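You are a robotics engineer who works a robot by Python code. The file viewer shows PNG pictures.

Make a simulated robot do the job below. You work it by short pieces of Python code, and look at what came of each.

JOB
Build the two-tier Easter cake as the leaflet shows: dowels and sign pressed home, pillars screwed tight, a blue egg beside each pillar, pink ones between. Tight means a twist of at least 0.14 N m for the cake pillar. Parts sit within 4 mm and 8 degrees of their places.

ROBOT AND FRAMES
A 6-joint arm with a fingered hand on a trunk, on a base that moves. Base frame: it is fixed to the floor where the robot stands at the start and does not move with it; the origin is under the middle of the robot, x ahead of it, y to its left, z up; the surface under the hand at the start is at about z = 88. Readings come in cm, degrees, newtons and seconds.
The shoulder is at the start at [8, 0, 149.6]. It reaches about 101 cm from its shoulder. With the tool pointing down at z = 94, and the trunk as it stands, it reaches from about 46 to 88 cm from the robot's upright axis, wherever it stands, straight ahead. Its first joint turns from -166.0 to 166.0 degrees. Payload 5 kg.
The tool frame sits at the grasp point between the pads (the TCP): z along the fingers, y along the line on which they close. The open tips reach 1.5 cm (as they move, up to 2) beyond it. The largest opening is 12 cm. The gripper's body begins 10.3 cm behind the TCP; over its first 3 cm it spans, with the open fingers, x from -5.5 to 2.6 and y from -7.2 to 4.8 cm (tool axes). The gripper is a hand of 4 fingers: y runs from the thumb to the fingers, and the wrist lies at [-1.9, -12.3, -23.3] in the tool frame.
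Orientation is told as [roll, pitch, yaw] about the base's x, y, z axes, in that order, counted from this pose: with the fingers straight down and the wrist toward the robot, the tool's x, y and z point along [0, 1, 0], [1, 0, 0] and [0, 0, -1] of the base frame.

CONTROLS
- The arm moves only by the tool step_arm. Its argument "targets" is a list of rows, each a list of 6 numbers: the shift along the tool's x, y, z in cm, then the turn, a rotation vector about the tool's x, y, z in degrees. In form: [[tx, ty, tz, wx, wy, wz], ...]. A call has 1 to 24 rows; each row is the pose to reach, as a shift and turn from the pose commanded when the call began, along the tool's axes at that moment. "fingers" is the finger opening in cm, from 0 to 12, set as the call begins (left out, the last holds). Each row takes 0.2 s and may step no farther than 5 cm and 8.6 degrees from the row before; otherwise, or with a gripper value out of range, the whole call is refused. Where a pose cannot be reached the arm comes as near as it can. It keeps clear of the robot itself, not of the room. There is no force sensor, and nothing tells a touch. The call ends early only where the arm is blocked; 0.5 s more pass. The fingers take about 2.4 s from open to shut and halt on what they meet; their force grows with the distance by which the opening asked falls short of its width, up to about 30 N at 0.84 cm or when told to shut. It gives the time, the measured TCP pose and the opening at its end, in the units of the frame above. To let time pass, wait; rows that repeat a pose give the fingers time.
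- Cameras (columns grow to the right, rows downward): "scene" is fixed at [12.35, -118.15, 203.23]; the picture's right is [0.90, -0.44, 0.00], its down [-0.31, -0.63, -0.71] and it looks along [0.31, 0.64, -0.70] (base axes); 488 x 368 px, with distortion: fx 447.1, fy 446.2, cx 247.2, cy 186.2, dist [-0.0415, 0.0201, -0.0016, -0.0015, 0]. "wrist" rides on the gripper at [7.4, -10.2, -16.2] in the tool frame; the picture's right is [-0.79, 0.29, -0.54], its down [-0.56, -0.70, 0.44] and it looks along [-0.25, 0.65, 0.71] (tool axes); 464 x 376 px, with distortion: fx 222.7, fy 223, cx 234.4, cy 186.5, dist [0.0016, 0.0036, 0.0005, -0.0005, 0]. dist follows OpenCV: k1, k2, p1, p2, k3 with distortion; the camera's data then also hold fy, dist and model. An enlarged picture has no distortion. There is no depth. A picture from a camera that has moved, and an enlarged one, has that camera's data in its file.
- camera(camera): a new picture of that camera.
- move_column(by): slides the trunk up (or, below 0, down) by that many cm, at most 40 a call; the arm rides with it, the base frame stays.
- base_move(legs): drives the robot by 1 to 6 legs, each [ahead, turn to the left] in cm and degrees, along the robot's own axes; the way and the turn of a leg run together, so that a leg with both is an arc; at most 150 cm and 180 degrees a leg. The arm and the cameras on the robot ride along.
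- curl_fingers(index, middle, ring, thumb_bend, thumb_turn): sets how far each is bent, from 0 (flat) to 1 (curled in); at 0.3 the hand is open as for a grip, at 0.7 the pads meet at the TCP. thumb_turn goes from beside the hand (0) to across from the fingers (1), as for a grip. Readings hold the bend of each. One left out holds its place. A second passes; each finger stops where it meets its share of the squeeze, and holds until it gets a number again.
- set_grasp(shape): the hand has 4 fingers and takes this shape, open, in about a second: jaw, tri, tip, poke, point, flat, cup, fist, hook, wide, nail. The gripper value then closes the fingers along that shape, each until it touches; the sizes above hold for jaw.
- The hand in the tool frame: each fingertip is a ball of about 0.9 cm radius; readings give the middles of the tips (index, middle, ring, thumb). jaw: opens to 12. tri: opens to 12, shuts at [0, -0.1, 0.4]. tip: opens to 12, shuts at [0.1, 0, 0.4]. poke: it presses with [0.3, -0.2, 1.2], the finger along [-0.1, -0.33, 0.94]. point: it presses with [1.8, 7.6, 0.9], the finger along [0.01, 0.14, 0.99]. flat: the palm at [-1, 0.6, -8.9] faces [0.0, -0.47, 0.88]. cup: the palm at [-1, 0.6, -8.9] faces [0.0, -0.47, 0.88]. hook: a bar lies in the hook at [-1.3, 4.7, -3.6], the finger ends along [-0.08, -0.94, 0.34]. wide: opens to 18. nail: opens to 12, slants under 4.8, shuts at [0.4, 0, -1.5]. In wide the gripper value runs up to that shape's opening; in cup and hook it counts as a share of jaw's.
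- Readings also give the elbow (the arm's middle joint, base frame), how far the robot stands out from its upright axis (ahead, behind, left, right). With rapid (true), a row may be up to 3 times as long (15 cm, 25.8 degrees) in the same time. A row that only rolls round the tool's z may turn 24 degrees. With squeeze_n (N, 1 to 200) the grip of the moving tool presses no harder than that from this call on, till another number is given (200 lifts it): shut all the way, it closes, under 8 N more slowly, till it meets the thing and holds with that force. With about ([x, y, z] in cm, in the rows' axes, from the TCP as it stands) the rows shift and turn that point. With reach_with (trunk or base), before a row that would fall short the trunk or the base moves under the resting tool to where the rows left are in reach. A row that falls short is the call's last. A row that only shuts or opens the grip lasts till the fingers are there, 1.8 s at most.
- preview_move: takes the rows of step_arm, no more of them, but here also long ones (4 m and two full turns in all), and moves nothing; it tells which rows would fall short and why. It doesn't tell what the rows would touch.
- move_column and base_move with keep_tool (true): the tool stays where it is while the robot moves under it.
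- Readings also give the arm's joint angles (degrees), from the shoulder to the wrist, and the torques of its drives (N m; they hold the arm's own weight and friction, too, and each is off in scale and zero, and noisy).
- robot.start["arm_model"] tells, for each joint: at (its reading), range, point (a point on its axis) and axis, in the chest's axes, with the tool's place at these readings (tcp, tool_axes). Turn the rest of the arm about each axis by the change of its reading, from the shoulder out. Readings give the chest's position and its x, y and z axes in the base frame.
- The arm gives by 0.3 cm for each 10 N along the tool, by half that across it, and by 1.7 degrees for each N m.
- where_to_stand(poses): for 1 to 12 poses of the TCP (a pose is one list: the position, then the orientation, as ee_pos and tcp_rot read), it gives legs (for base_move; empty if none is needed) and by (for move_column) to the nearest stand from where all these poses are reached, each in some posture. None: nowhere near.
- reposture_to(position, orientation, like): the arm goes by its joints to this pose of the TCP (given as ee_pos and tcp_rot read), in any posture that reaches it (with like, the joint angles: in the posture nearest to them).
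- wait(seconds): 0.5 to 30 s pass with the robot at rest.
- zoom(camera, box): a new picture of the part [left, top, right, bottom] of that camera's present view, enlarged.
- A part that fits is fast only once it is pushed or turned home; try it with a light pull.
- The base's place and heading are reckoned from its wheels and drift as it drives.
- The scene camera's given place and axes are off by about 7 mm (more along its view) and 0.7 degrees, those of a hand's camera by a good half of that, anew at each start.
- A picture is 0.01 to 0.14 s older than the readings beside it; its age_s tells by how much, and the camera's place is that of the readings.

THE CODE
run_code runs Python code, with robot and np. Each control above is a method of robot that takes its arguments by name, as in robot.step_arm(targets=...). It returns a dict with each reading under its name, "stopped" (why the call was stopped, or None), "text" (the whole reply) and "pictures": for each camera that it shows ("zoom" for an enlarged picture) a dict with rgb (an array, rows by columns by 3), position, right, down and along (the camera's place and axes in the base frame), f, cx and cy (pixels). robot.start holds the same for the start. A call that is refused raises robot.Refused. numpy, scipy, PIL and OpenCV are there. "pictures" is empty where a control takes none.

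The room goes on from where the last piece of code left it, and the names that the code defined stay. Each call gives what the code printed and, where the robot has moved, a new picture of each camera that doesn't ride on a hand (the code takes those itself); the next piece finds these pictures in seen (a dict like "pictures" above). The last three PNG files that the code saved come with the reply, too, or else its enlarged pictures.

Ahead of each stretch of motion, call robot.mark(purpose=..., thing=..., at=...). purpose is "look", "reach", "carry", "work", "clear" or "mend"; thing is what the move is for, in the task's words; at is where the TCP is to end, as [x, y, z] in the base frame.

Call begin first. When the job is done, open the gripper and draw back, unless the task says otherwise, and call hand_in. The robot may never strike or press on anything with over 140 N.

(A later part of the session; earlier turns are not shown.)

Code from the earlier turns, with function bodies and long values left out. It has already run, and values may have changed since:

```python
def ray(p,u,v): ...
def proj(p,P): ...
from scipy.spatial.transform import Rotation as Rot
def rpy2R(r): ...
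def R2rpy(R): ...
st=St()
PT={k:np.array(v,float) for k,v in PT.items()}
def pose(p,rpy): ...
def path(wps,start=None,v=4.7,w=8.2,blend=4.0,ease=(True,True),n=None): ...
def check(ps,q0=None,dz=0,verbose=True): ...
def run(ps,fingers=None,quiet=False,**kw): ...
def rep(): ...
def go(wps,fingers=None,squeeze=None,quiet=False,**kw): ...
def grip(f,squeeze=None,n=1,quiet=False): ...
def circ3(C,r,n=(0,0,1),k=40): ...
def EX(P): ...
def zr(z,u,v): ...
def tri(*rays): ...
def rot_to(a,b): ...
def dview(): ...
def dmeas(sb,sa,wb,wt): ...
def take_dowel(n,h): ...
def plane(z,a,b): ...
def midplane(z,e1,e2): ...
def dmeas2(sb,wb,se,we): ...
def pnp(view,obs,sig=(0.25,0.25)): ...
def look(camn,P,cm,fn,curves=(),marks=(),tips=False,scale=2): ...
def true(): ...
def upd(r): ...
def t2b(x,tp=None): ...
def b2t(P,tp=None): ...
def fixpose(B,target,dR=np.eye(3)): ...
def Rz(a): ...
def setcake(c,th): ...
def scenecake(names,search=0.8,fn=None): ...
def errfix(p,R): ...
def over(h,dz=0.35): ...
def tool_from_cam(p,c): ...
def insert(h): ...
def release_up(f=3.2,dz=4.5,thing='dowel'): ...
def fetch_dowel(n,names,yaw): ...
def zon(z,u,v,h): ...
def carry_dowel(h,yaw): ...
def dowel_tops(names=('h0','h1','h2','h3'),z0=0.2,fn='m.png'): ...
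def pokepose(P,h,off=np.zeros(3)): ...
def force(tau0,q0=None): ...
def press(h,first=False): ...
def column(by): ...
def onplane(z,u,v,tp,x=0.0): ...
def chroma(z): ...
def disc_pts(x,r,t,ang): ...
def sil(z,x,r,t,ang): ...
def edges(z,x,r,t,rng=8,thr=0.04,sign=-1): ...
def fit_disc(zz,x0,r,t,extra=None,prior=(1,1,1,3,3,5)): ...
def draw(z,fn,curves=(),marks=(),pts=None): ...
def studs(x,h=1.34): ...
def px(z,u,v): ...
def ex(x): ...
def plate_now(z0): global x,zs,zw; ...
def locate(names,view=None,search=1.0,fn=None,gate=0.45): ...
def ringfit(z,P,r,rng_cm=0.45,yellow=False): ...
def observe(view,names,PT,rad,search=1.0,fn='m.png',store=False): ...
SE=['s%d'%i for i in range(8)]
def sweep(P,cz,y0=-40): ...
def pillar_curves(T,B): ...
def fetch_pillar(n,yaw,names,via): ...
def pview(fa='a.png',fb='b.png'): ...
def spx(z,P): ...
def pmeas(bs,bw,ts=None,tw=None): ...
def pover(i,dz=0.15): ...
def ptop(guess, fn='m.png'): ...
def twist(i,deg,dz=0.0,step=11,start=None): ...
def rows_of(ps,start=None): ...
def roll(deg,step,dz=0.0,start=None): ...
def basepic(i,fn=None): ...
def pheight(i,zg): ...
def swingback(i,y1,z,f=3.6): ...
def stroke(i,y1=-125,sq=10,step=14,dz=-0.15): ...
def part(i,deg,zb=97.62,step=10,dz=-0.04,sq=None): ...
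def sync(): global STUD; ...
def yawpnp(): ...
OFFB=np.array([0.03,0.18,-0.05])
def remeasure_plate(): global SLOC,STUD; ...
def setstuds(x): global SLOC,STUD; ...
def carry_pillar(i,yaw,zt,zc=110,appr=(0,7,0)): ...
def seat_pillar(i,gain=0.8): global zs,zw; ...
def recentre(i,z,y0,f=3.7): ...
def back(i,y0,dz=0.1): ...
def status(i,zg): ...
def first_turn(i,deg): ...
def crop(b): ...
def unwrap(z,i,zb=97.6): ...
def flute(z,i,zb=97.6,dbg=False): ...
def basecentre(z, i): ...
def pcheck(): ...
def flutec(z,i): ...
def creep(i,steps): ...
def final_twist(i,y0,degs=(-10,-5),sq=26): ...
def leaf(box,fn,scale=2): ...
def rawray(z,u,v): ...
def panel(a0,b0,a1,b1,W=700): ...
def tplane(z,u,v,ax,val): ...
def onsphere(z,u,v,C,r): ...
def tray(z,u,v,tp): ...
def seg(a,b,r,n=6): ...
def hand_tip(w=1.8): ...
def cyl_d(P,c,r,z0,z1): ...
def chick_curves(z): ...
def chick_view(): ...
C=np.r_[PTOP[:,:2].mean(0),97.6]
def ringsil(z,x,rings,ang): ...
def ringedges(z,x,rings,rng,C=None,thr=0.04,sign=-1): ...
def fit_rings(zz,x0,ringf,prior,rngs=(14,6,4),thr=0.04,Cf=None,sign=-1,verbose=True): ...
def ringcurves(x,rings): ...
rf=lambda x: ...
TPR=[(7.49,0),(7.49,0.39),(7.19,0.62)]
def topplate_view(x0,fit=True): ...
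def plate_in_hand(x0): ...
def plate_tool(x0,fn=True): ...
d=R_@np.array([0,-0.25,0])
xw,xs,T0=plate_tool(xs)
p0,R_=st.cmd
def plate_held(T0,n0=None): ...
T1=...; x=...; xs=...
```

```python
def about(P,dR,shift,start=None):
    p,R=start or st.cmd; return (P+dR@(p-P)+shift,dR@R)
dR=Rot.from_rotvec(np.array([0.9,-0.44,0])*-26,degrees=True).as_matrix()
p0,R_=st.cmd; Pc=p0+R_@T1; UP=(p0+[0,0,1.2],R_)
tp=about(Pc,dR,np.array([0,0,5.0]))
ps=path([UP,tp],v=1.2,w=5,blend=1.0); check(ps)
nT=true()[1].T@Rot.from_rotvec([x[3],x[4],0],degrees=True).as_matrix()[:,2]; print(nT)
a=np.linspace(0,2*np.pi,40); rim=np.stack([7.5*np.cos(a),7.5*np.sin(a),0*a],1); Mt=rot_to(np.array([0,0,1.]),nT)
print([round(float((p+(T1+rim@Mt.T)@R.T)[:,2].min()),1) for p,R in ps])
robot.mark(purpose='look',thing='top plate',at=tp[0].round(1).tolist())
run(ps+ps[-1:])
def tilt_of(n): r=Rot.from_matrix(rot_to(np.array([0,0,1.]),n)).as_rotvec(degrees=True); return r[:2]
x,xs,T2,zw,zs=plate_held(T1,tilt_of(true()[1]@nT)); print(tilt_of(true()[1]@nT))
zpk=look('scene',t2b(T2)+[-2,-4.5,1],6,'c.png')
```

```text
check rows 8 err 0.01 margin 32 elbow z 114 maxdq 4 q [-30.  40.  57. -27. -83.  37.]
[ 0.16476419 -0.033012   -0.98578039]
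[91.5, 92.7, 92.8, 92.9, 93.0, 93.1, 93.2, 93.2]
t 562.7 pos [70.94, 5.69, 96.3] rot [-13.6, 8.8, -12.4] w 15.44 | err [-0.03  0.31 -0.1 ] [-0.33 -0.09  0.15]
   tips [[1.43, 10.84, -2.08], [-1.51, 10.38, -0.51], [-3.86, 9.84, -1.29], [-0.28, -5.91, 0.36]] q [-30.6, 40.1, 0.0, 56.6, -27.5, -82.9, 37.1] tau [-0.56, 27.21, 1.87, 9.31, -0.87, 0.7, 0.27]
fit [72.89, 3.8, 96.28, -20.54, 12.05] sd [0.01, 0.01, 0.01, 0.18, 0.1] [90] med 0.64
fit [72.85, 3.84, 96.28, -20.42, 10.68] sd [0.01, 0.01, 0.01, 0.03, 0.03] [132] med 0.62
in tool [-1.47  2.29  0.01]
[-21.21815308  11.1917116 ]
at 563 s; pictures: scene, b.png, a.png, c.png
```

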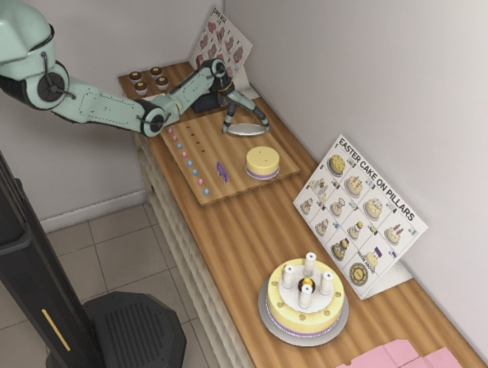

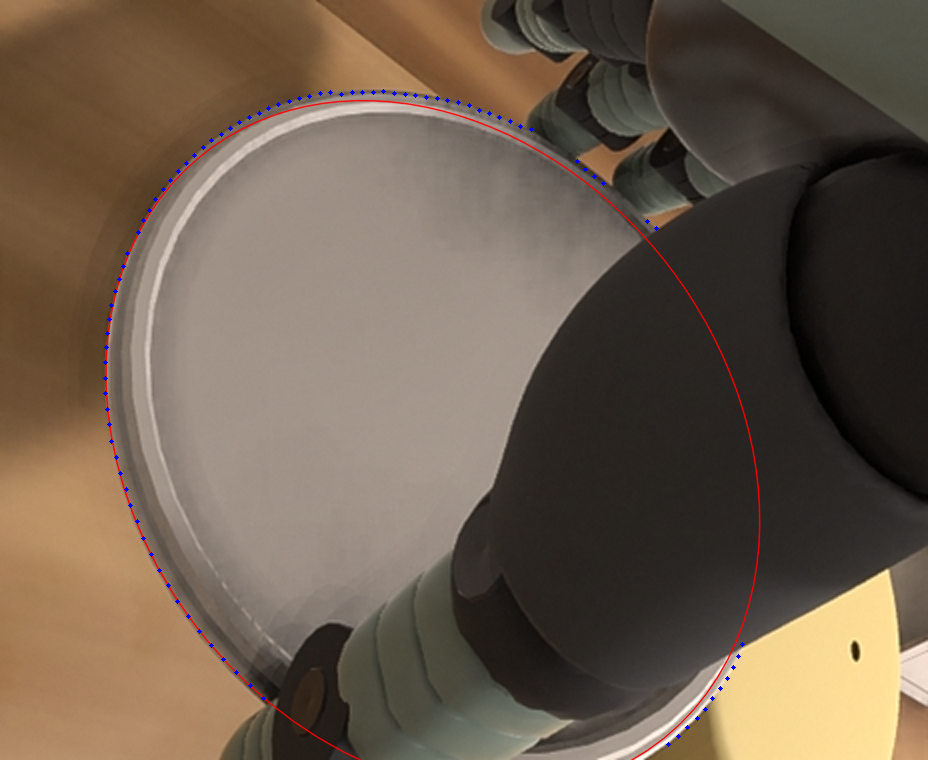

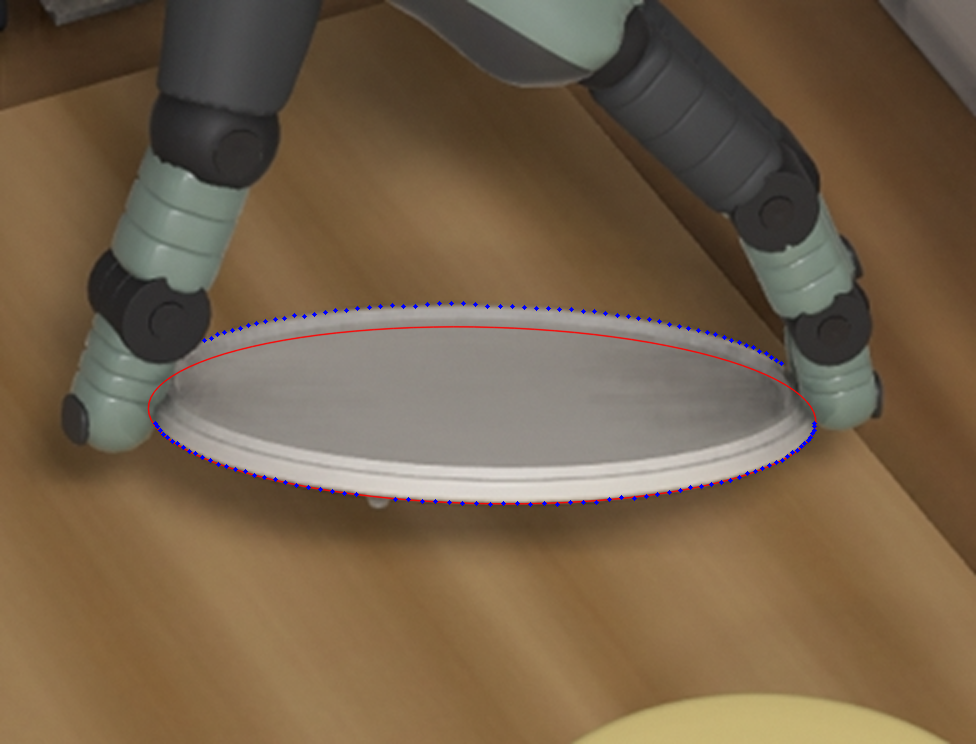

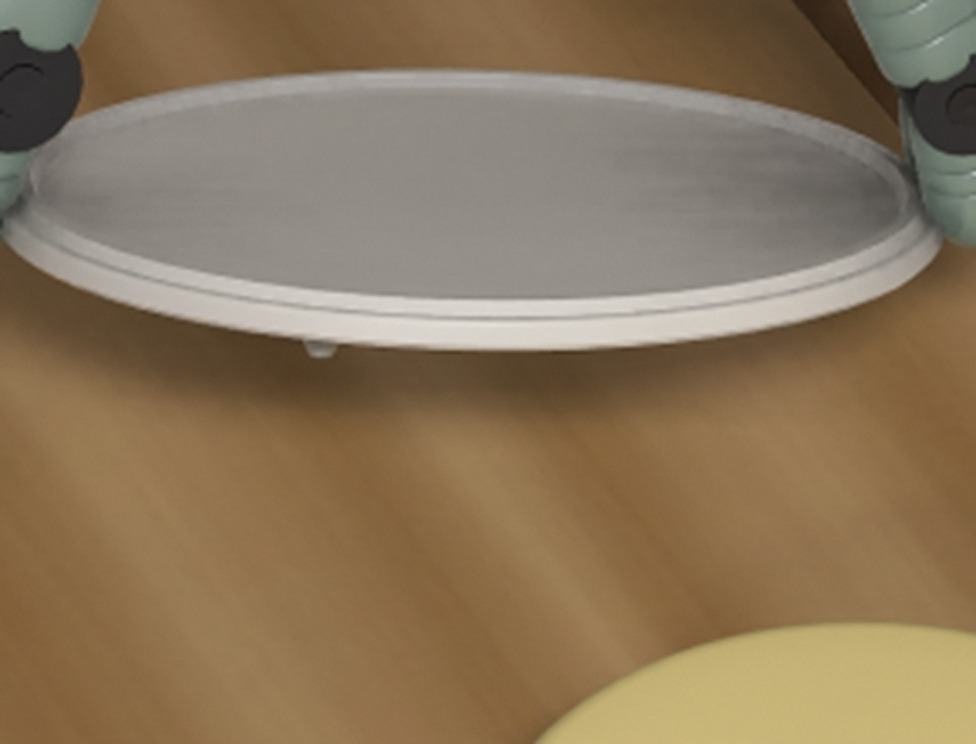

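```python
xk,Ek=fit_rings([zpk],xs,lambda x:TPR,[0.5,0.5,0.01,3,3],thr=0.025)
Rk_=Rot.from_rotvec([xk[3],xk[4],0],degrees=True).as_matrix()
an=np.radians(np.arange(180,300,0.05))
for uv,h in [((319.5,353),-0.98),((320,345),-0.85)]:
    Q=xk[:3]+np.stack([5.09*np.cos(an),5.09*np.sin(an),0*an+h],1)@Rk_.T; u=(proj(zpk,Q)+.5)*2-.5; k=np.argmin(np.abs(u[:,0]-uv[0])); print(np.degrees(an[k]).round(2),u[k].round(1))
pegdir=true()[1].T@Rk_@np.array([np.cos(an[k]),np.sin(an[k]),0]); nT=true()[1].T@Rk_[:,2]
x2_,E2=fit_rings([zw,zs],xs,lambda x:TPR,[0.5,0.5,0.5,3,3],thr=0.025)
print(pegdir,nT,true()[1].T@Rot.from_rotvec([x[3],x[4],0],degrees=True).as_matrix()[:,2])
def plate_pose(center,ang,T,nT,pegdir):
    # tool pose that puts the plate level at center with the seen peg at ang
    e3=nT/np.linalg.norm(nT); e1=pegdir-e3*(pegdir@e3); e1/=np.linalg.norm(e1); Mt=np.array([e1,np.cross(e3,e1),e3]).T
    R=Rz(ang)@Mt.T; return (center-R@T,R)
tp=plate_pose(np.r_[C[:2],105.17],232.7,T2,nT,pegdir); print(tp[0],R2rpy(tp[1]))
print(R2rpy(plate_pose(np.r_[C[:2],105.17],232.7-90,T2,nT,pegdir)[1]))
```

```text
fit [72.84, 3.82, 96.27, -20.46, 10.73] sd [0.01, 0.01, 0.01, 0.02, 0.02] [130] med 0.66
217.5 [319.6 357. ]
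217.55 [320.  348.9]
fit [72.83, 3.8, 96.31, -20.42, 10.74] sd [0.01, 0.0, 0.0, 0.02, 0.03] [81, 132] med 0.69
[-0.73607875 -0.67142199 -0.08591033] [ 0.15043637 -0.03852253 -0.98786887] [ 0.15616726 -0.01660929 -0.98759097]
[ 54.52706376 -65.6833033  105.49031797] [8.65869192 2.20772464 4.91548143]
[  8.65869192   2.20772464 -85.08451857]
at 563 s; pictures: none, as the robot has not moved
```

```python
PC0=np.r_[C[:2],105.17]
pf,Rf=plate_pose(PC0,232.7,T2,nT,pegdir); pf=pf-np.array([0.1,0.24,0.12])
robot.mark(purpose='carry',thing='top plate',at=pf.round(1).tolist())
p0,R_=st.cmd; Rm=rpy2R([4,3,-4])
ps=path([(p0+[-2,-3,8.5],Rm),(pf+[3,22,4.2],Rf),(pf+[0,0,3.6],Rf),(pf+[0,0,1.8],Rf)],v=4.0,w=6,blend=[5,8,1.5]); check(ps)
Mt=rot_to(np.array([0,0,1.]),nT); lo=[(p+(T2+rim@Mt.T)@R.T) for p,R in ps]
print([(round(float(q[:,1].mean())),round(float(q[:,2].min()),1)) for q in lo])
run(ps+ps[-1:])
locate(SE); x,xs,T3,zw,zs=plate_held(T2,tilt_of(true()[1]@nT)); print(x[:3]-PC0,xs[:3]-PC0)
```

```text
check rows 22 err 0.01 margin 10 elbow z 112 maxdq 12 q [ 55.  41.  71.  34. -98. -48.]
[(3, 95.2), (2, 98.5), (1, 101.8), (-2, 104.2), (-6, 104.8), (-10, 105.3), (-14, 105.7), (-18, 106.1), (-21, 106.5), (-25, 107.0), (-29, 107.4), (-33, 107.8), (-37, 108.3), (-41, 108.7), (-44, 108.9), (-48, 109.1), (-52, 109.1), (-56, 109.0), (-60, 108.8), (-64, 108.7), (-67, 108.4), (-67, 106.8)]
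t 568.5 pos [54.44, -65.77, 107.35] rot [8.5, 2.2, 5.1] w 15.42 | err [0.01 0.15 0.18] [-0.16 -0.02  0.19]
   tips [[1.43, 10.84, -2.08], [-1.51, 10.38, -0.51], [-3.86, 9.84, -1.29], [-0.28, -5.91, 0.36]] q [54.9, 40.5, 0.0, 71.9, 34.2, -98.6, -48.2] tau [-1.78, 26.67, 1.66, 9.55, 1.4, 0.69, 0.2]
pnp [-0.06 -0.02 -0.03  0.02 -0.05 -0.01] {'s0': 0.4, 's5': 0.1, 's6': 0.1, 's7': 0.3}
true-meas [-0.05  0.02  0.05] true-cmd [-0.04  0.17  0.23] [0.04 0.02 0.17]
fit [56.77, -66.85, 106.95, 0.01, 0.3] sd [0.01, 0.01, 0.01, 0.23, 0.14] [45] med 0.57
fit [56.75, -66.72, 106.95, 0.72, -0.91] sd [0.02, 0.02, 0.01, 0.3, 0.23] [51] med 0.5
in tool [-1.35  2.29  0.16]
[-0.14632437  0.07753959  1.77860398] [-0.16344163  0.20535824  1.77845186]
at 569 s; pictures: scene, b.png, a.png
```

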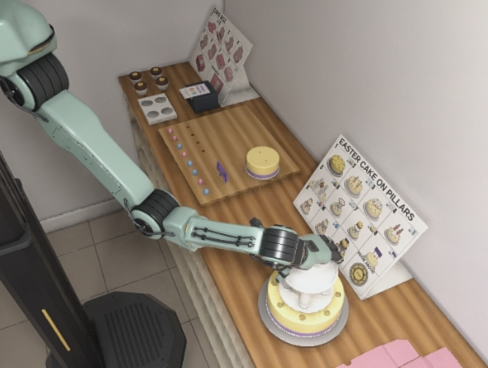

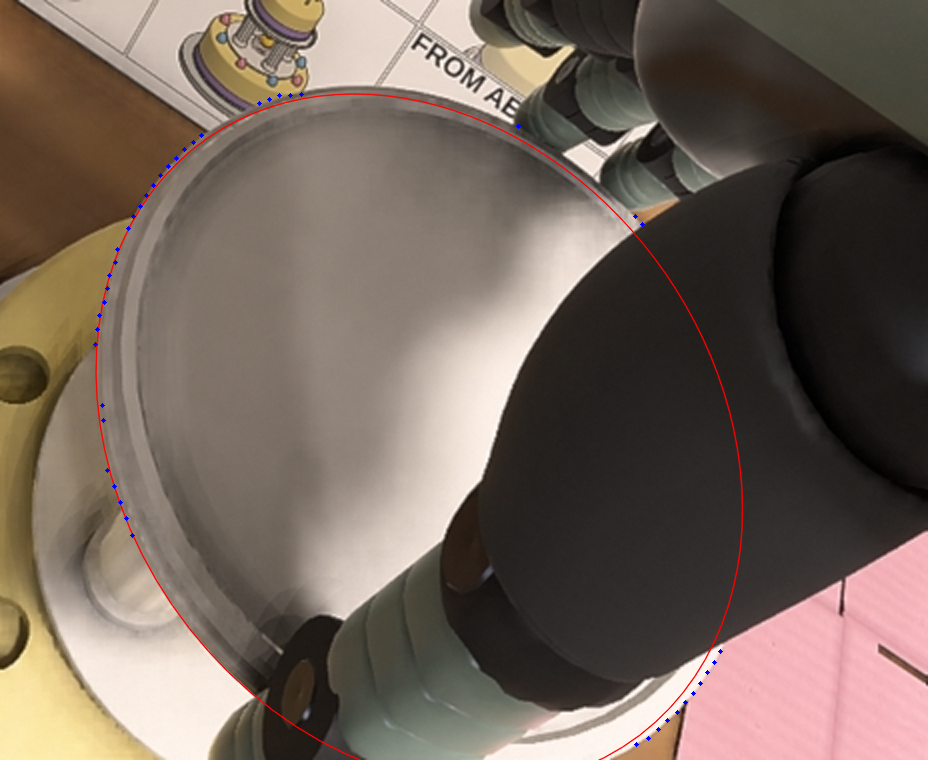

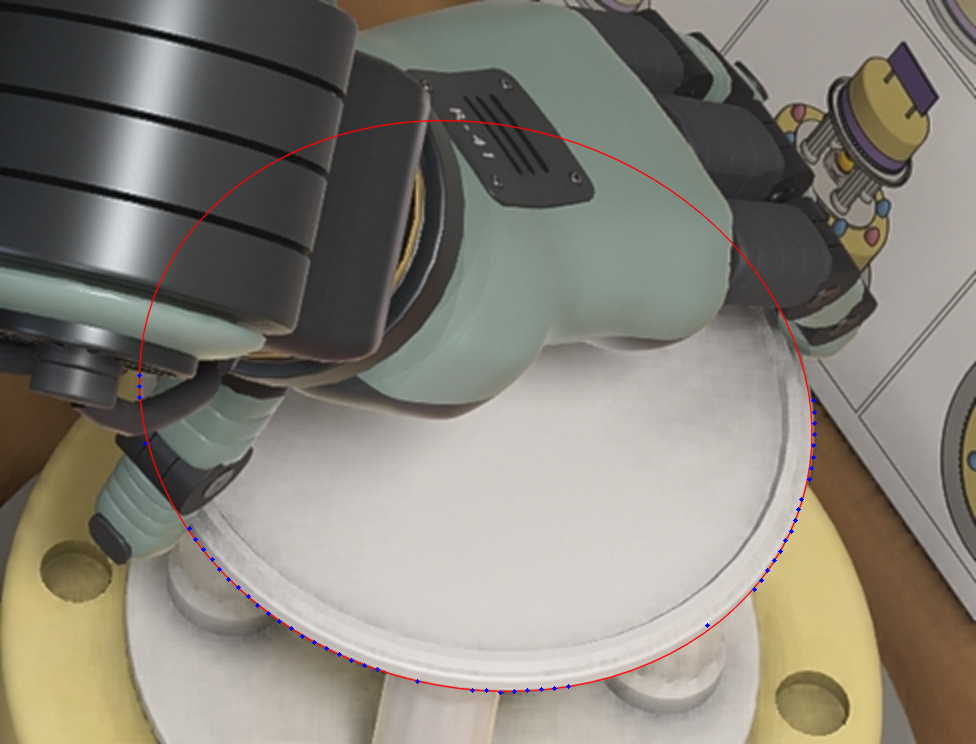

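```python
def plate_both(x0):
    zw=look('wrist',x0[:3],10,None); zs=look('scene',x0[:3]+[0,0,1],11,None)
    x,E=fit_rings([zw,zs],x0[:5],lambda x:TPR,[0.5,0.5,0.5,0.7,0.7],thr=0.025,rngs=(8,5,4))
    draw(zw,'b.png',curves=ringcurves(x,TPR)[:1],pts=E[0][:,1:]); draw(zs,'a.png',curves=ringcurves(x,TPR)[:1],pts=E[1][:,1:])
    print('in tool',b2t(x[:3]).round(2),'off',(x[:3]-PC0).round(2)); return x
x=plate_both(np.r_[x[:3],0,0])
d=PC0+[0,0,1.2]-x[:3]; p0,R_=st.cmd
run([(p0+d*[1,1,0.4],R_),(p0+d,R_),(p0+d,R_)]); locate(SE); x=plate_both(np.r_[x[:3]+d,0,0])
```

```text
fit [56.7, -66.82, 106.94, -0.52, -0.18] sd [0.01, 0.0, 0.01, 0.13, 0.09] [37, 51] med 0.67
in tool [-1.31  2.22  0.18] off [-0.22  0.11  1.77]
t 569.4 pos [54.58, -65.73, 106.8] rot [8.5, 2.2, 5.1] w 15.42 | err [-0.07  0.31  0.2 ] [-0.16 -0.02  0.19]
   tips [[1.43, 10.84, -2.08], [-1.51, 10.38, -0.51], [-3.86, 9.84, -1.29], [-0.28, -5.91, 0.36]] q [54.7, 40.5, 0.0, 71.1, 34.0, -97.7, -48.5] tau [-0.33, 26.65, 1.32, 9.04, 1.46, 0.61, 0.27]
pnp [-0.08 -0.1  -0.01  0.02 -0.01  0.1 ] {'s0': 0.3, 's5': 0.2, 's6': 0.3, 's7': 0.5}
true-meas [0.11 0.06 0.02] true-cmd [0.04 0.37 0.21] [0.03 0.14 0.2 ]
fit [57.0, -66.74, 106.35, -0.27, 0.04] sd [0.01, 0.0, 0.01, 0.14, 0.09] [44, 52] med 0.85
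in tool [-1.32  2.22  0.17] off [0.08 0.19 1.18]
at 569 s; pictures: scene, b.png, a.png
```

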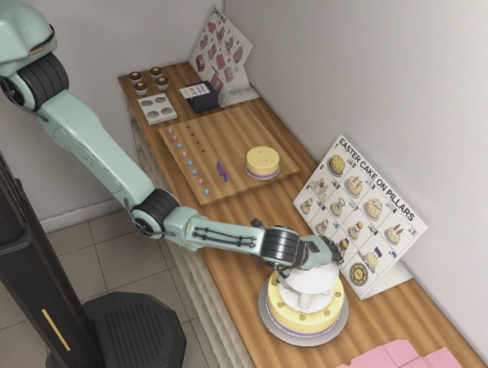

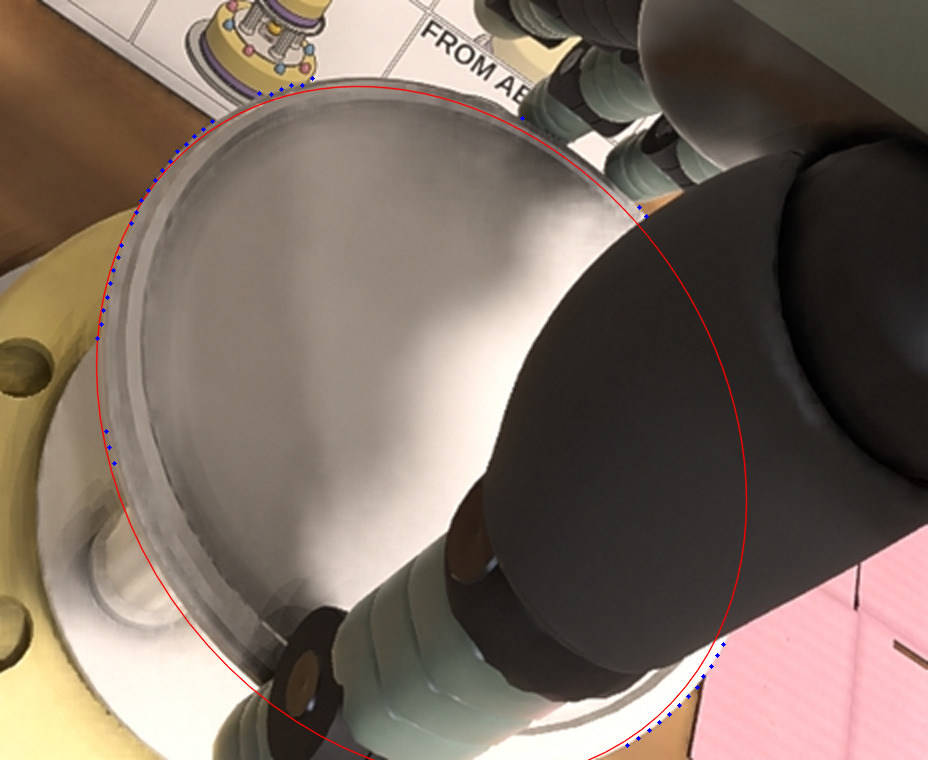

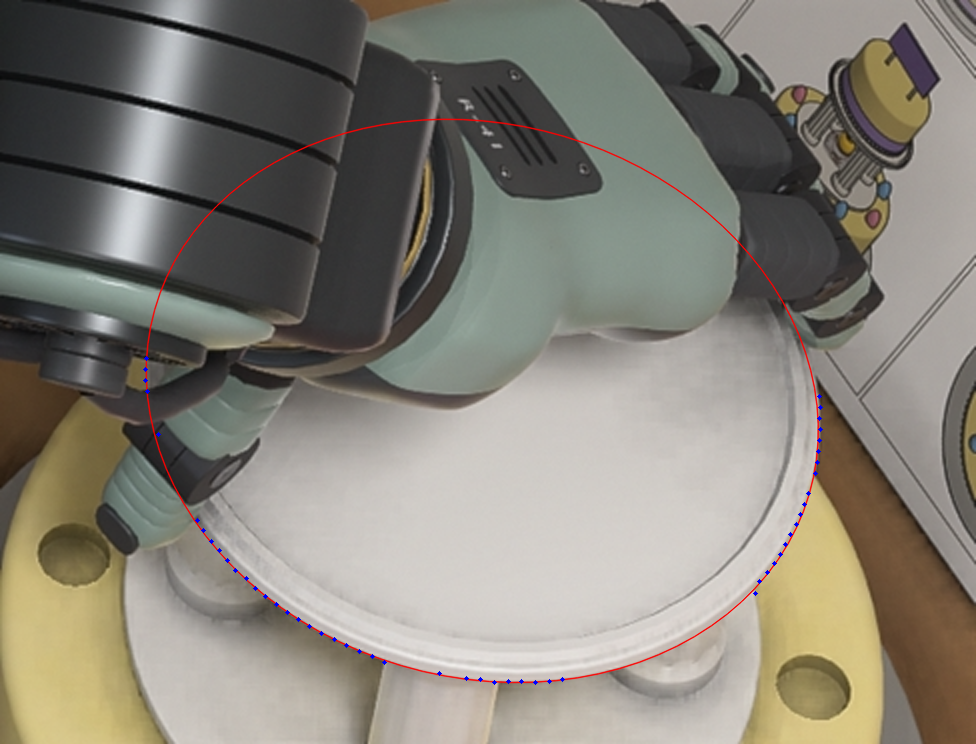

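```python
d=PC0+[0,0,1.08]-x[:3]; p0,R_=st.cmd
run([(p0+d,R_)]*2,quiet=True); locate(SE); x=plate_both(np.r_[x[:3]+d,0,0])
e=PC0-x[:3]
if np.linalg.norm(e[:2])<0.13:
    p0,R_=st.cmd; q=p0+np.r_[0.5*e[:2],0]
    run([(q+[0,0,-h],R_) for h in (0.2,0.45,0.75,1.0,1.15,1.15)]); locate(SE); x=plate_both(np.r_[PC0+[0,0,0.1],0,0])
```

```text
pnp [ 0.03 -0.13  0.08  0.07  0.01  0.01] {'s0': 0.4, 's5': 0.1, 's6': 0.2, 's7': 0.6}
true-meas [-0.1   0.05  0.04] true-cmd [0.14 0.33 0.27] [0.08 0.06 0.18]
fit [57.02, -66.97, 106.32, -0.18, 0.03] sd [0.01, 0.0, 0.01, 0.13, 0.08] [42, 48] med 0.82
in tool [-1.31  2.22  0.17] off [ 0.1  -0.04  1.15]
t 571.3 pos [54.6, -66.09, 105.67] rot [8.6, 2.1, 5.2] w 15.42 | err [0.09 0.11 0.32] [-0.05 -0.11  0.29]
   tips [[1.43, 10.84, -2.08], [-1.51, 10.38, -0.51], [-3.89, 9.65, -1.3], [-0.22, -5.87, 0.53]] q [54.9, 40.1, 0.0, 69.6, 34.0, -96.1, -49.8] tau [0.52, 25.13, 1.89, 8.06, 1.23, 0.36, 0.18]
pnp [-0.01 -0.17  0.09  0.04  0.01  0.05] {'s0': 1.0, 's5': 0.2, 's6': 0.5, 's7': 2.5}
true-meas [ 0.02  0.19 -0.02] true-cmd [0.11 0.31 0.3 ] [-0.06 -0.14  0.1 ]
fit [56.95, -66.97, 105.22, 0.56, 0.77] sd [0.01, 0.0, 0.01, 0.16, 0.12] [46, 45] med 0.95
in tool [-1.31  2.24  0.16] off [ 0.03 -0.04  0.05]
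at 571 s; pictures: scene, b.png, a.png
```

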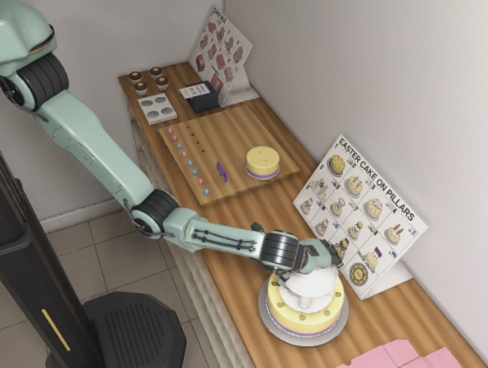

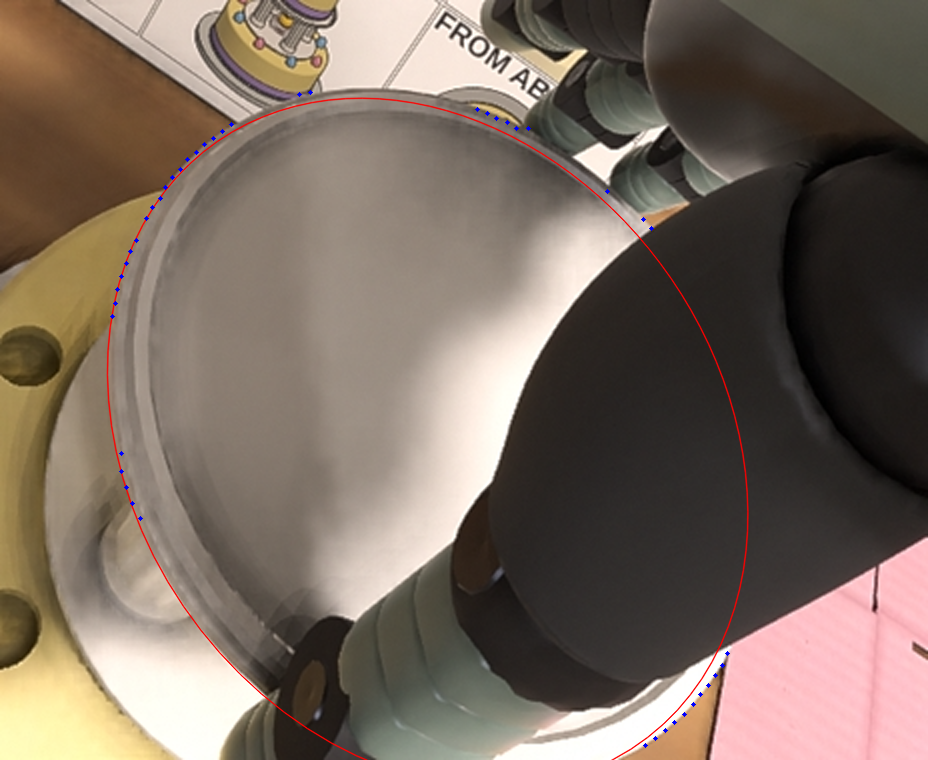

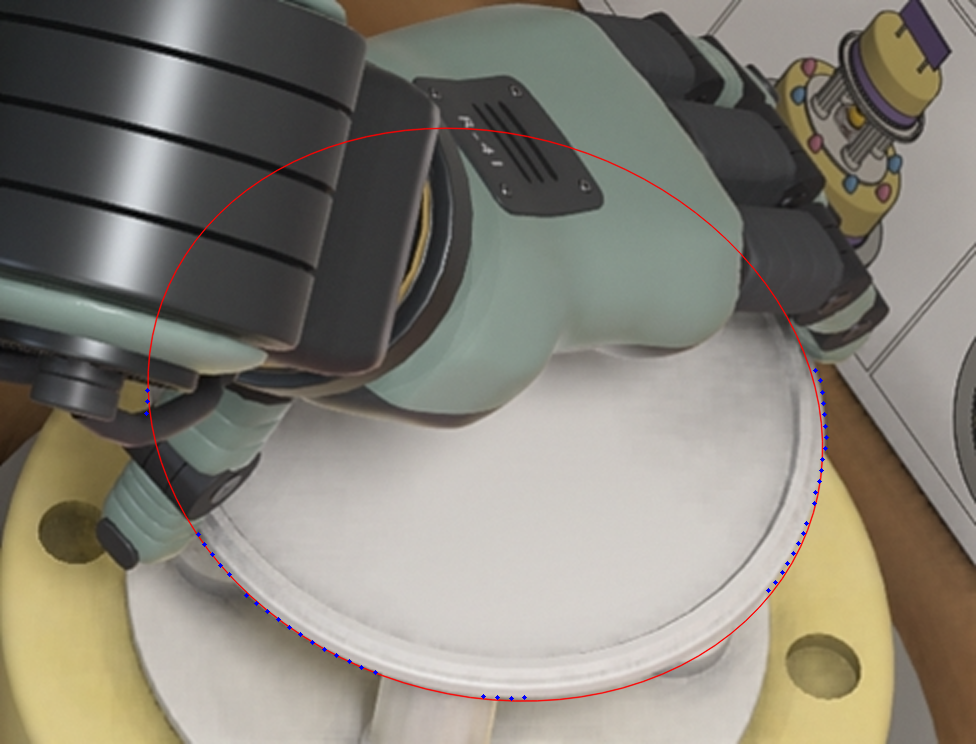

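```python
robot.mark(purpose='clear',thing='top plate',at=(st.cmd[0]+[0,0,5]).round(1).tolist())
run([st.cmd]*2,squeeze_n=2.5,quiet=True); print(st.last['fingertips'])
upd(robot.curl_fingers(middle=0.07,ring=0.07,thumb_bend=0.29)); print(st.last['fingertips'],st.last['bend'])
locate(SE); x=plate_both(np.r_[PC0,0,0]); print([float(np.linalg.norm((t2b(t)-x[:3])[:2]).round(2)) for t in st.last['fingertips']])
```

```text
[[1.43, 10.84, -2.08], [-1.51, 10.38, -0.51], [-3.93, 9.84, -1.35], [-0.04, -5.95, 0.54]]
[[1.43, 10.84, -2.08], [-1.44, 10.78, -0.96], [-3.97, 9.96, -1.53], [0.34, -6.32, 0.36]] [0.06, 0.11, 0.12, 0.32, 1.0]
pnp [-0.02 -0.02 -0.02  0.   -0.01  0.02] {'s0': 0.2, 's5': 0.1, 's6': 0.2, 's7': 0.4}
true-meas [-0.06  0.01  0.12] true-cmd [0.07 0.33 0.21] [-0.04 -0.02  0.17]
fit [56.89, -66.89, 105.23, 0.16, 0.05] sd [0.01, 0.0, 0.01, 0.15, 0.1] [46, 51] med 0.92
in tool [-1.24  2.23  0.06] off [-0.02  0.04  0.06]
[9.01, 8.59, 8.31, 8.69]
at 573 s; pictures: scene, b.png, a.png
```

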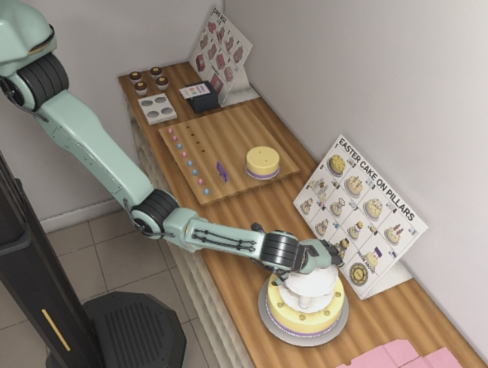

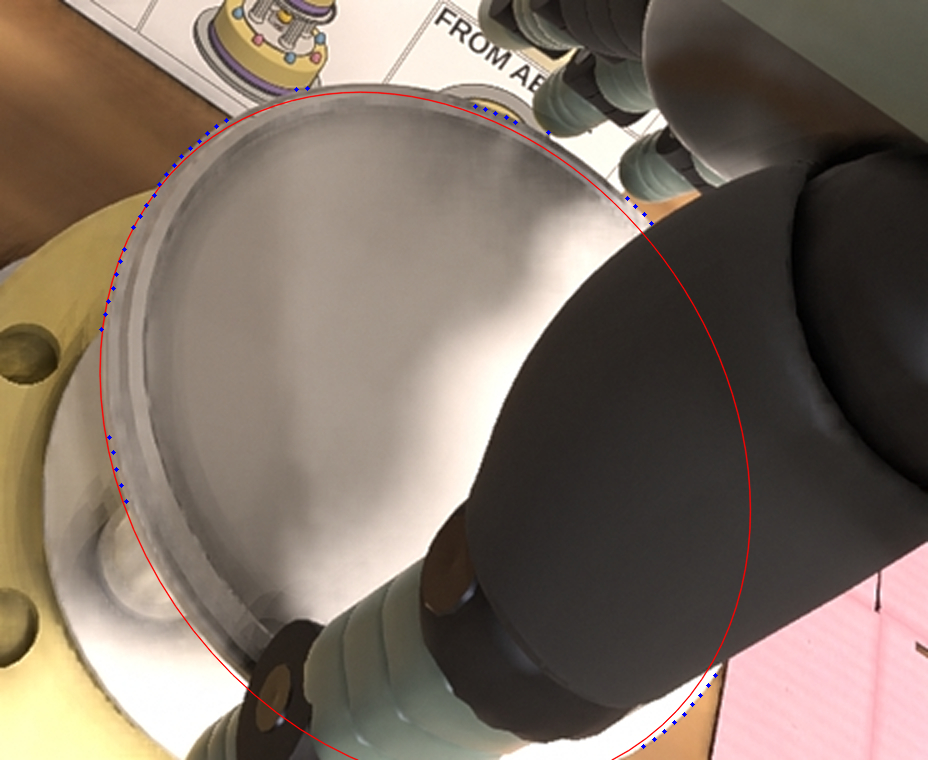

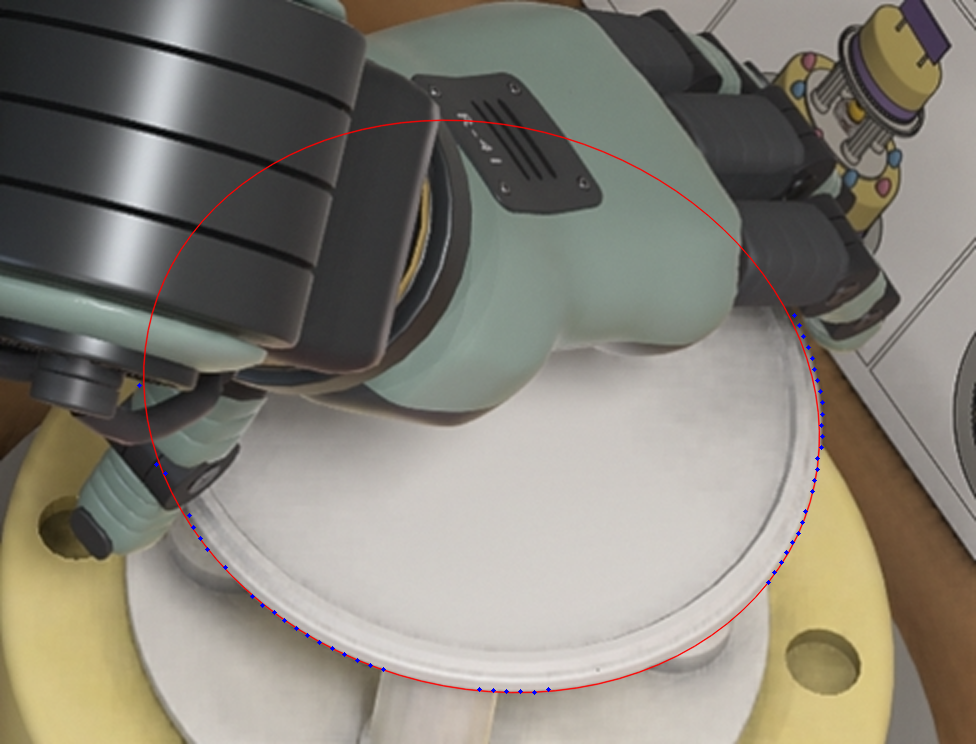

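```python
p0,R_=st.cmd; go([(p0+[0,0,5],R_)],v=1.8,squeeze=14)
robot.mark(purpose='reach',thing='small tier',at=[71.8,-11.5,94.3])
upd(robot.set_grasp(shape='wide')); rep()
zts=look('scene',[71.9,-12,93],8.8,None)
TIER=lambda x:[(x[5],2.2),(x[5],x[6]-0.6),(x[5]-0.18,x[6]-0.18),(x[5]-0.6,x[6])]
hs=[]
for n in ('t1','t2'):
    zz=look('scene',PT[n],1.2,None); o=ringfit(zz,PT[n],0.28,rng_cm=0.3); hs.append(ray(zz,*o[0]))
for zt in (95.75,95.85,95.95):
    Q=np.array([o+d*(zt-o[2])/d[2] for o,d in hs]); print(zt,Q.round(2).tolist(),Q.mean(0).round(2),np.linalg.norm(Q[0]-Q[1]).round(3),np.degrees(np.arctan2(*(Q[0]-Q[1])[1::-1])).round(2))
cs=[circ3([71.87,-12.12,89.85+h],r,[0,0,1]) for r,h in [(6.0,0.0),(6.03,1.9),(6.0,5.4),(5.4,6.0),(6.35,0.3)]]
draw(zts,'a.png',curves=cs)
```

```text
check rows 4 err 0.00 margin 14 elbow z 121 maxdq 2 q [  55.   43.   73.   35. -101.  -46.]
t 574.8 pos [54.72, -65.95, 110.54] rot [8.6, 2.2, 5.1] w 15.78 | err [0.21 0.25 0.19] [-0.06 -0.01  0.19]
   tips [[1.43, 10.84, -2.08], [-1.36, 11.52, -1.14], [-4.03, 10.81, -1.92], [0.92, -6.27, 0.45]] q [54.8, 42.5, 0.0, 73.9, 34.5, -101.6, -45.9] tau [-0.46, 27.45, 1.95, 8.28, 1.37, 0.44, 0.15]
t 575.7 pos [54.71, -65.96, 110.54] rot [8.6, 2.2, 5.1] w 17.85 | err [0.2  0.24 0.19] [-0.06 -0.01  0.19]
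   tips [[0.8, 9.93, -1.9], [-1.41, 10.15, -1.79], [-3.61, 10.15, -2.3], [0.09, -9.98, -1.84]] q [54.8, 42.5, 0.0, 73.8, 34.5, -101.6, -45.9] tau [0.16, 27.34, 1.67, 8.04, 1.32, 0.47, 0.2]
95.75 [[71.87, -9.57, 95.75], [71.91, -14.57, 95.75]] [ 71.89 -12.07  95.75] 5.0 90.52
95.85 [[71.81, -9.67, 95.85], [71.86, -14.67, 95.85]] [ 71.84 -12.17  95.85] 4.996 90.52
95.95 [[71.76, -9.77, 95.95], [71.8, -14.76, 95.95]] [ 71.78 -12.27  95.95] 4.991 90.52
at 576 s; pictures: scene, a.png
```

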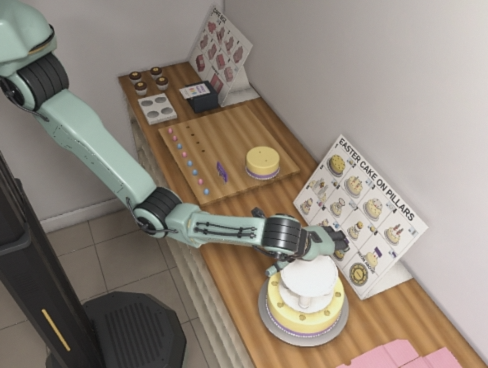

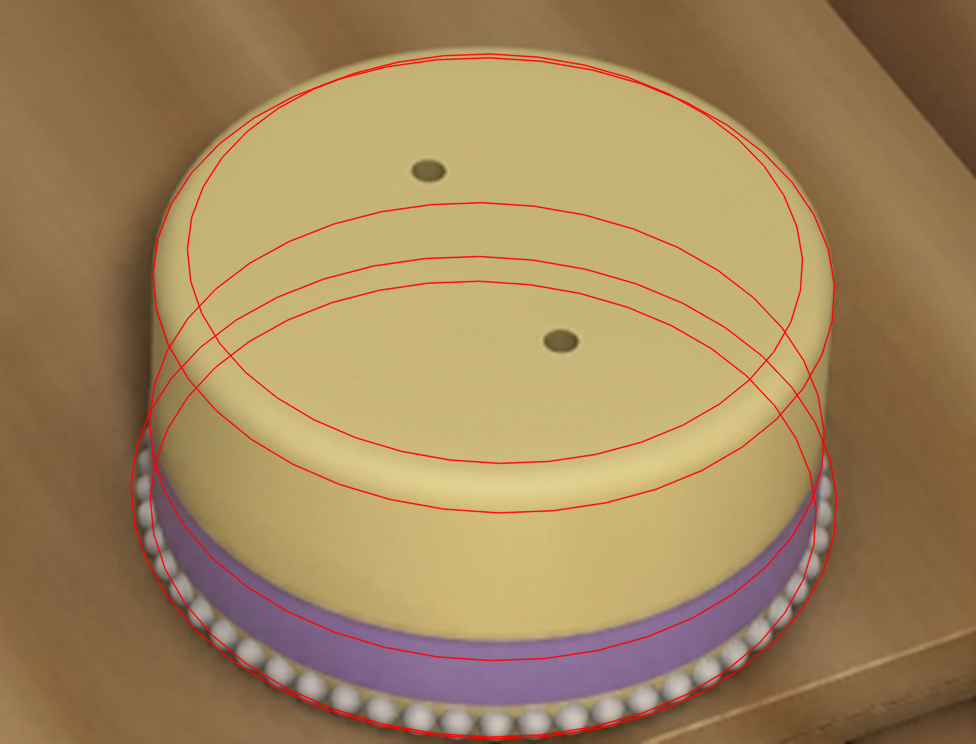

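```python
Q=np.array([o+d*(95.86-o[2])/d[2] for o,d in hs]); PT['t1'],PT['t2']=Q; TC=Q.mean(0)
Rg=rpy2R([0,-5,-10]); g=np.r_[TC[:2],94.25]-Rg@[-0.7,0.0,0]*[1,1,0]
go([pose([60,-48,111],[5,0,0]),(g+[-1,-5,9],Rg),(g+[0,0,4.2]-OFFB,Rg)],fingers=14.6,blend=6)
locate(['t1','t2'],fn='m.png')
def tier_curves(top,up=np.array([0,0,1.])): return [circ3(top-up*h,r,up) for r,h in [(6.35,5.7),(6.0,0.6),(5.4,0.0)]]
zw=look('wrist',TC,10,'b.png',tips=True,curves=tier_curves(TC))
scenecake(SE); zs=look('scene',PC0,12,'a.png'); xs,Es=fit_rings([zs],np.r_[PC0,0,0],lambda x:TPR,[0.5,0.5,0.01,3,3],thr=0.025,rngs=(8,5,4)); print(xs[:3]-PC0)
```

```text
check rows 14 err 0.00 margin 13 elbow z 112 maxdq 9 q [-12.  19.  91. -15. -71.  21.]
t 579.5 pos [71.84, -11.28, 98.67] rot [0.0, -4.9, -9.6] w 14.59 | err [-0.08  0.39  0.17] [0.02 0.1  0.4 ]
   tips [[0.84, 8.24, -0.5], [-1.42, 8.21, -0.32], [-3.57, 8.22, -0.82], [0.0, -8.29, -0.52]] q [-12.0, 19.1, 0.0, 91.5, -14.5, -71.2, 20.7] tau [-0.61, 20.14, 1.92, 9.88, -0.12, 1.32, 0.15]
pnp [-0.08  0.05  0.02 -0.02 -0.03  0.02] {'t1': 0.1, 't2': 0.2}
true-meas [ 0.04  0.01 -0.07] true-cmd [-0.04  0.4   0.1 ] [ 0.05 -0.    0.41]
cake [ 57.   -66.9    3.62] change [0. 0. 0.] {'s3': 0.01, 's4': 0.01, 's5': 0.01, 's6': 0.01, 's7': 0.01}
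fit [56.92, -66.83, 105.18, -0.17, -0.26] sd [0.01, 0.01, 0.01, 0.08, 0.07] [122] med 0.57
[0.00415452 0.10073985 0.00601886]
at 580 s; pictures: scene, m.png, b.png, a.png
```

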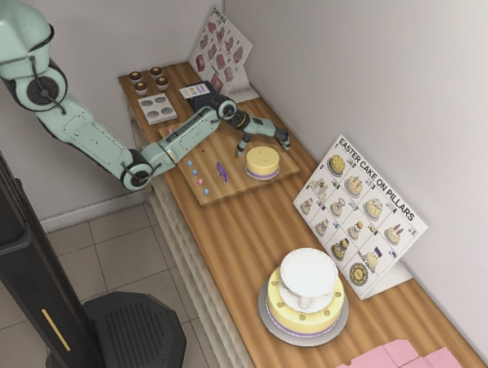

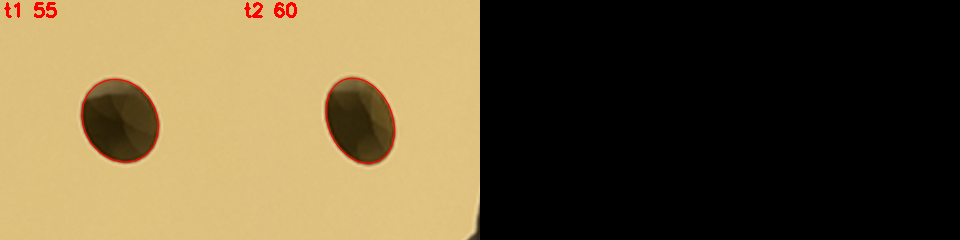

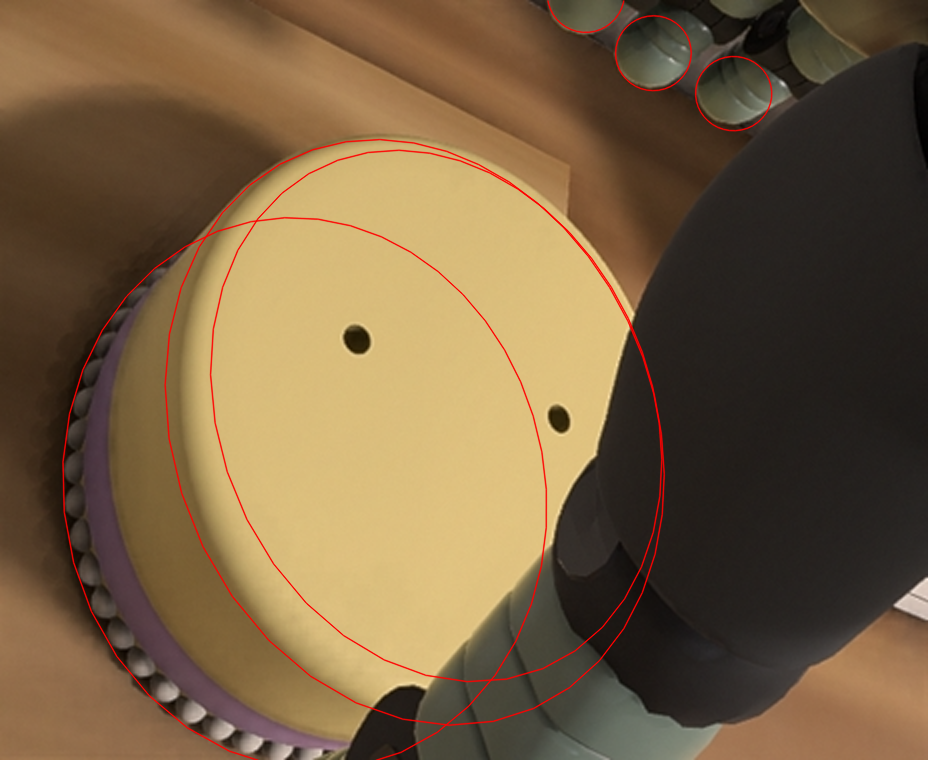

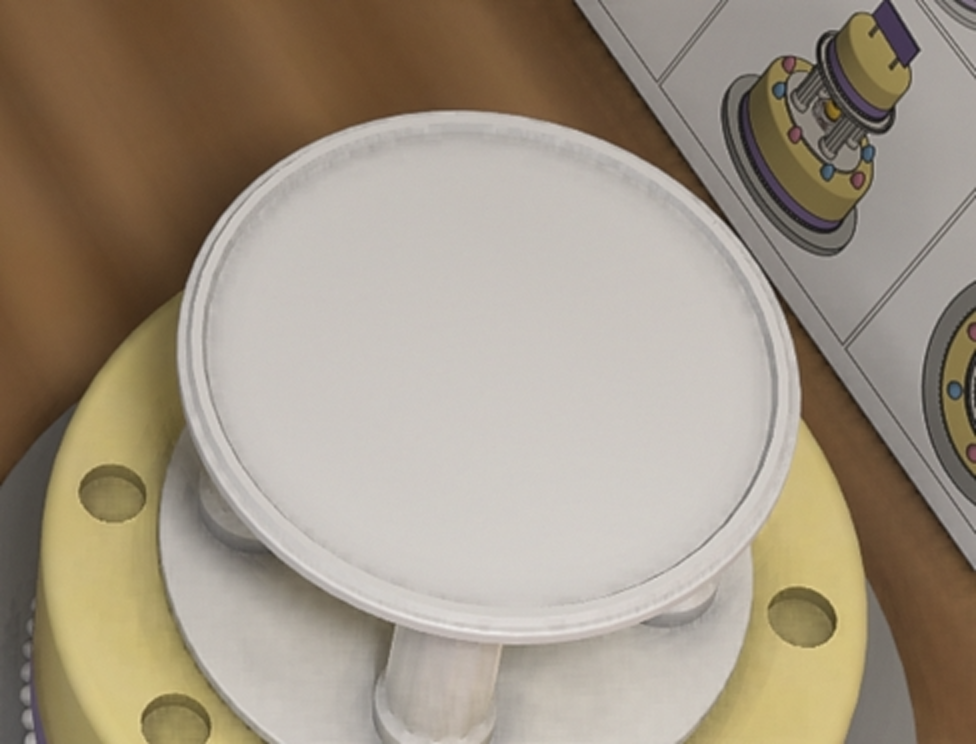

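```python
tp=errfix(g+[0.1,0.05,0],Rg); go([tp],v=1.6); locate(['t1','t2']); print('tier top in tool',b2t(TC).round(2))
grip(10.6,squeeze=14)
def tier_holes(P1,P2,cams=('scene','wrist')):
    out=[]
    for P in (P1,P2):
        rs=[]
        for cn in cams:
            zz=look(cn,P,1.3,None); o=ringfit(zz,P,0.28,rng_cm=0.55)
            if o is not None and o[1]>=35: rs.append(ray(zz,*o[0]))
            else: rs.append(None)
        out.append(rs)
    return out
def hole_pts(H,P1,P2):
    Q=[]
    for rs,P in zip(H,(P1,P2)):
        ok=[r for r in rs if r is not None]
        if len(ok)==2: q,e=tri(*ok); print('  both',q.round(2),e)
        elif len(ok)==1: o,d=ok[0]; q=o+d*(P[2]-o[2])/d[2]; print('  one',rs[0] is None,q.round(2))
        else: q=P; print('  none')
        Q.append(q)
    return np.array(Q)
Q=hole_pts(tier_holes(PT['t1'],PT['t2']),PT['t1'],PT['t2'])
zs=look('scene',TC+[0,0,-1],11,'a.png',tips=True,curves=tier_curves(TC)); zw=look('wrist',TC,10,'b.png',tips=True,curves=tier_curves(TC))
```

```text
check rows 4 err 0.02 margin 45 elbow z 112 maxdq 2 q [-12.  18.  85. -16. -64.  23.]
t 580.8 pos [72.13, -11.66, 94.21] rot [0.2, -4.9, -10.1] w 14.59 | err [0.04 0.18 0.06] [0.26 0.06 0.33]
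   tips [[0.84, 8.24, -0.5], [-1.42, 8.21, -0.32], [-3.57, 8.22, -0.82], [0.0, -8.29, -0.52]] q [-11.8, 18.2, 0.0, 85.5, -15.5, -64.6, 23.0] tau [-0.46, 20.89, 2.09, 8.99, -0.33, 1.35, 0.23]
pnp [-0.12  0.02 -0.01 -0.01 -0.03  0.  ] {'t1': 0.1}
true-meas [-0.04  0.14  0.01] true-cmd [-0.    0.32  0.08] [0.17 0.1  0.29]
tier top in tool [-0.69  0.   -1.65]
t 582.1 pos [72.01, -11.64, 94.26] rot [0.1, -5.2, -10.1] w 11.47 | err [-0.08  0.2   0.11] [ 0.11 -0.22  0.32]
   tips [[0.77, 7.07, 0.32], [-1.41, 6.91, 0.38], [-3.41, 6.45, 0.05], [-0.06, -6.89, 0.19]] q [-11.9, 18.1, 0.0, 85.7, -15.6, -64.6, 23.0] tau [-0.56, 18.69, 1.64, 8.6, -0.25, 1.09, 0.27]
  both [72.08 -9.81 95.94] [0.009, 0.009]
  one False [ 72.12 -14.69  95.86]
at 582 s; pictures: scene, a.png, b.png
```

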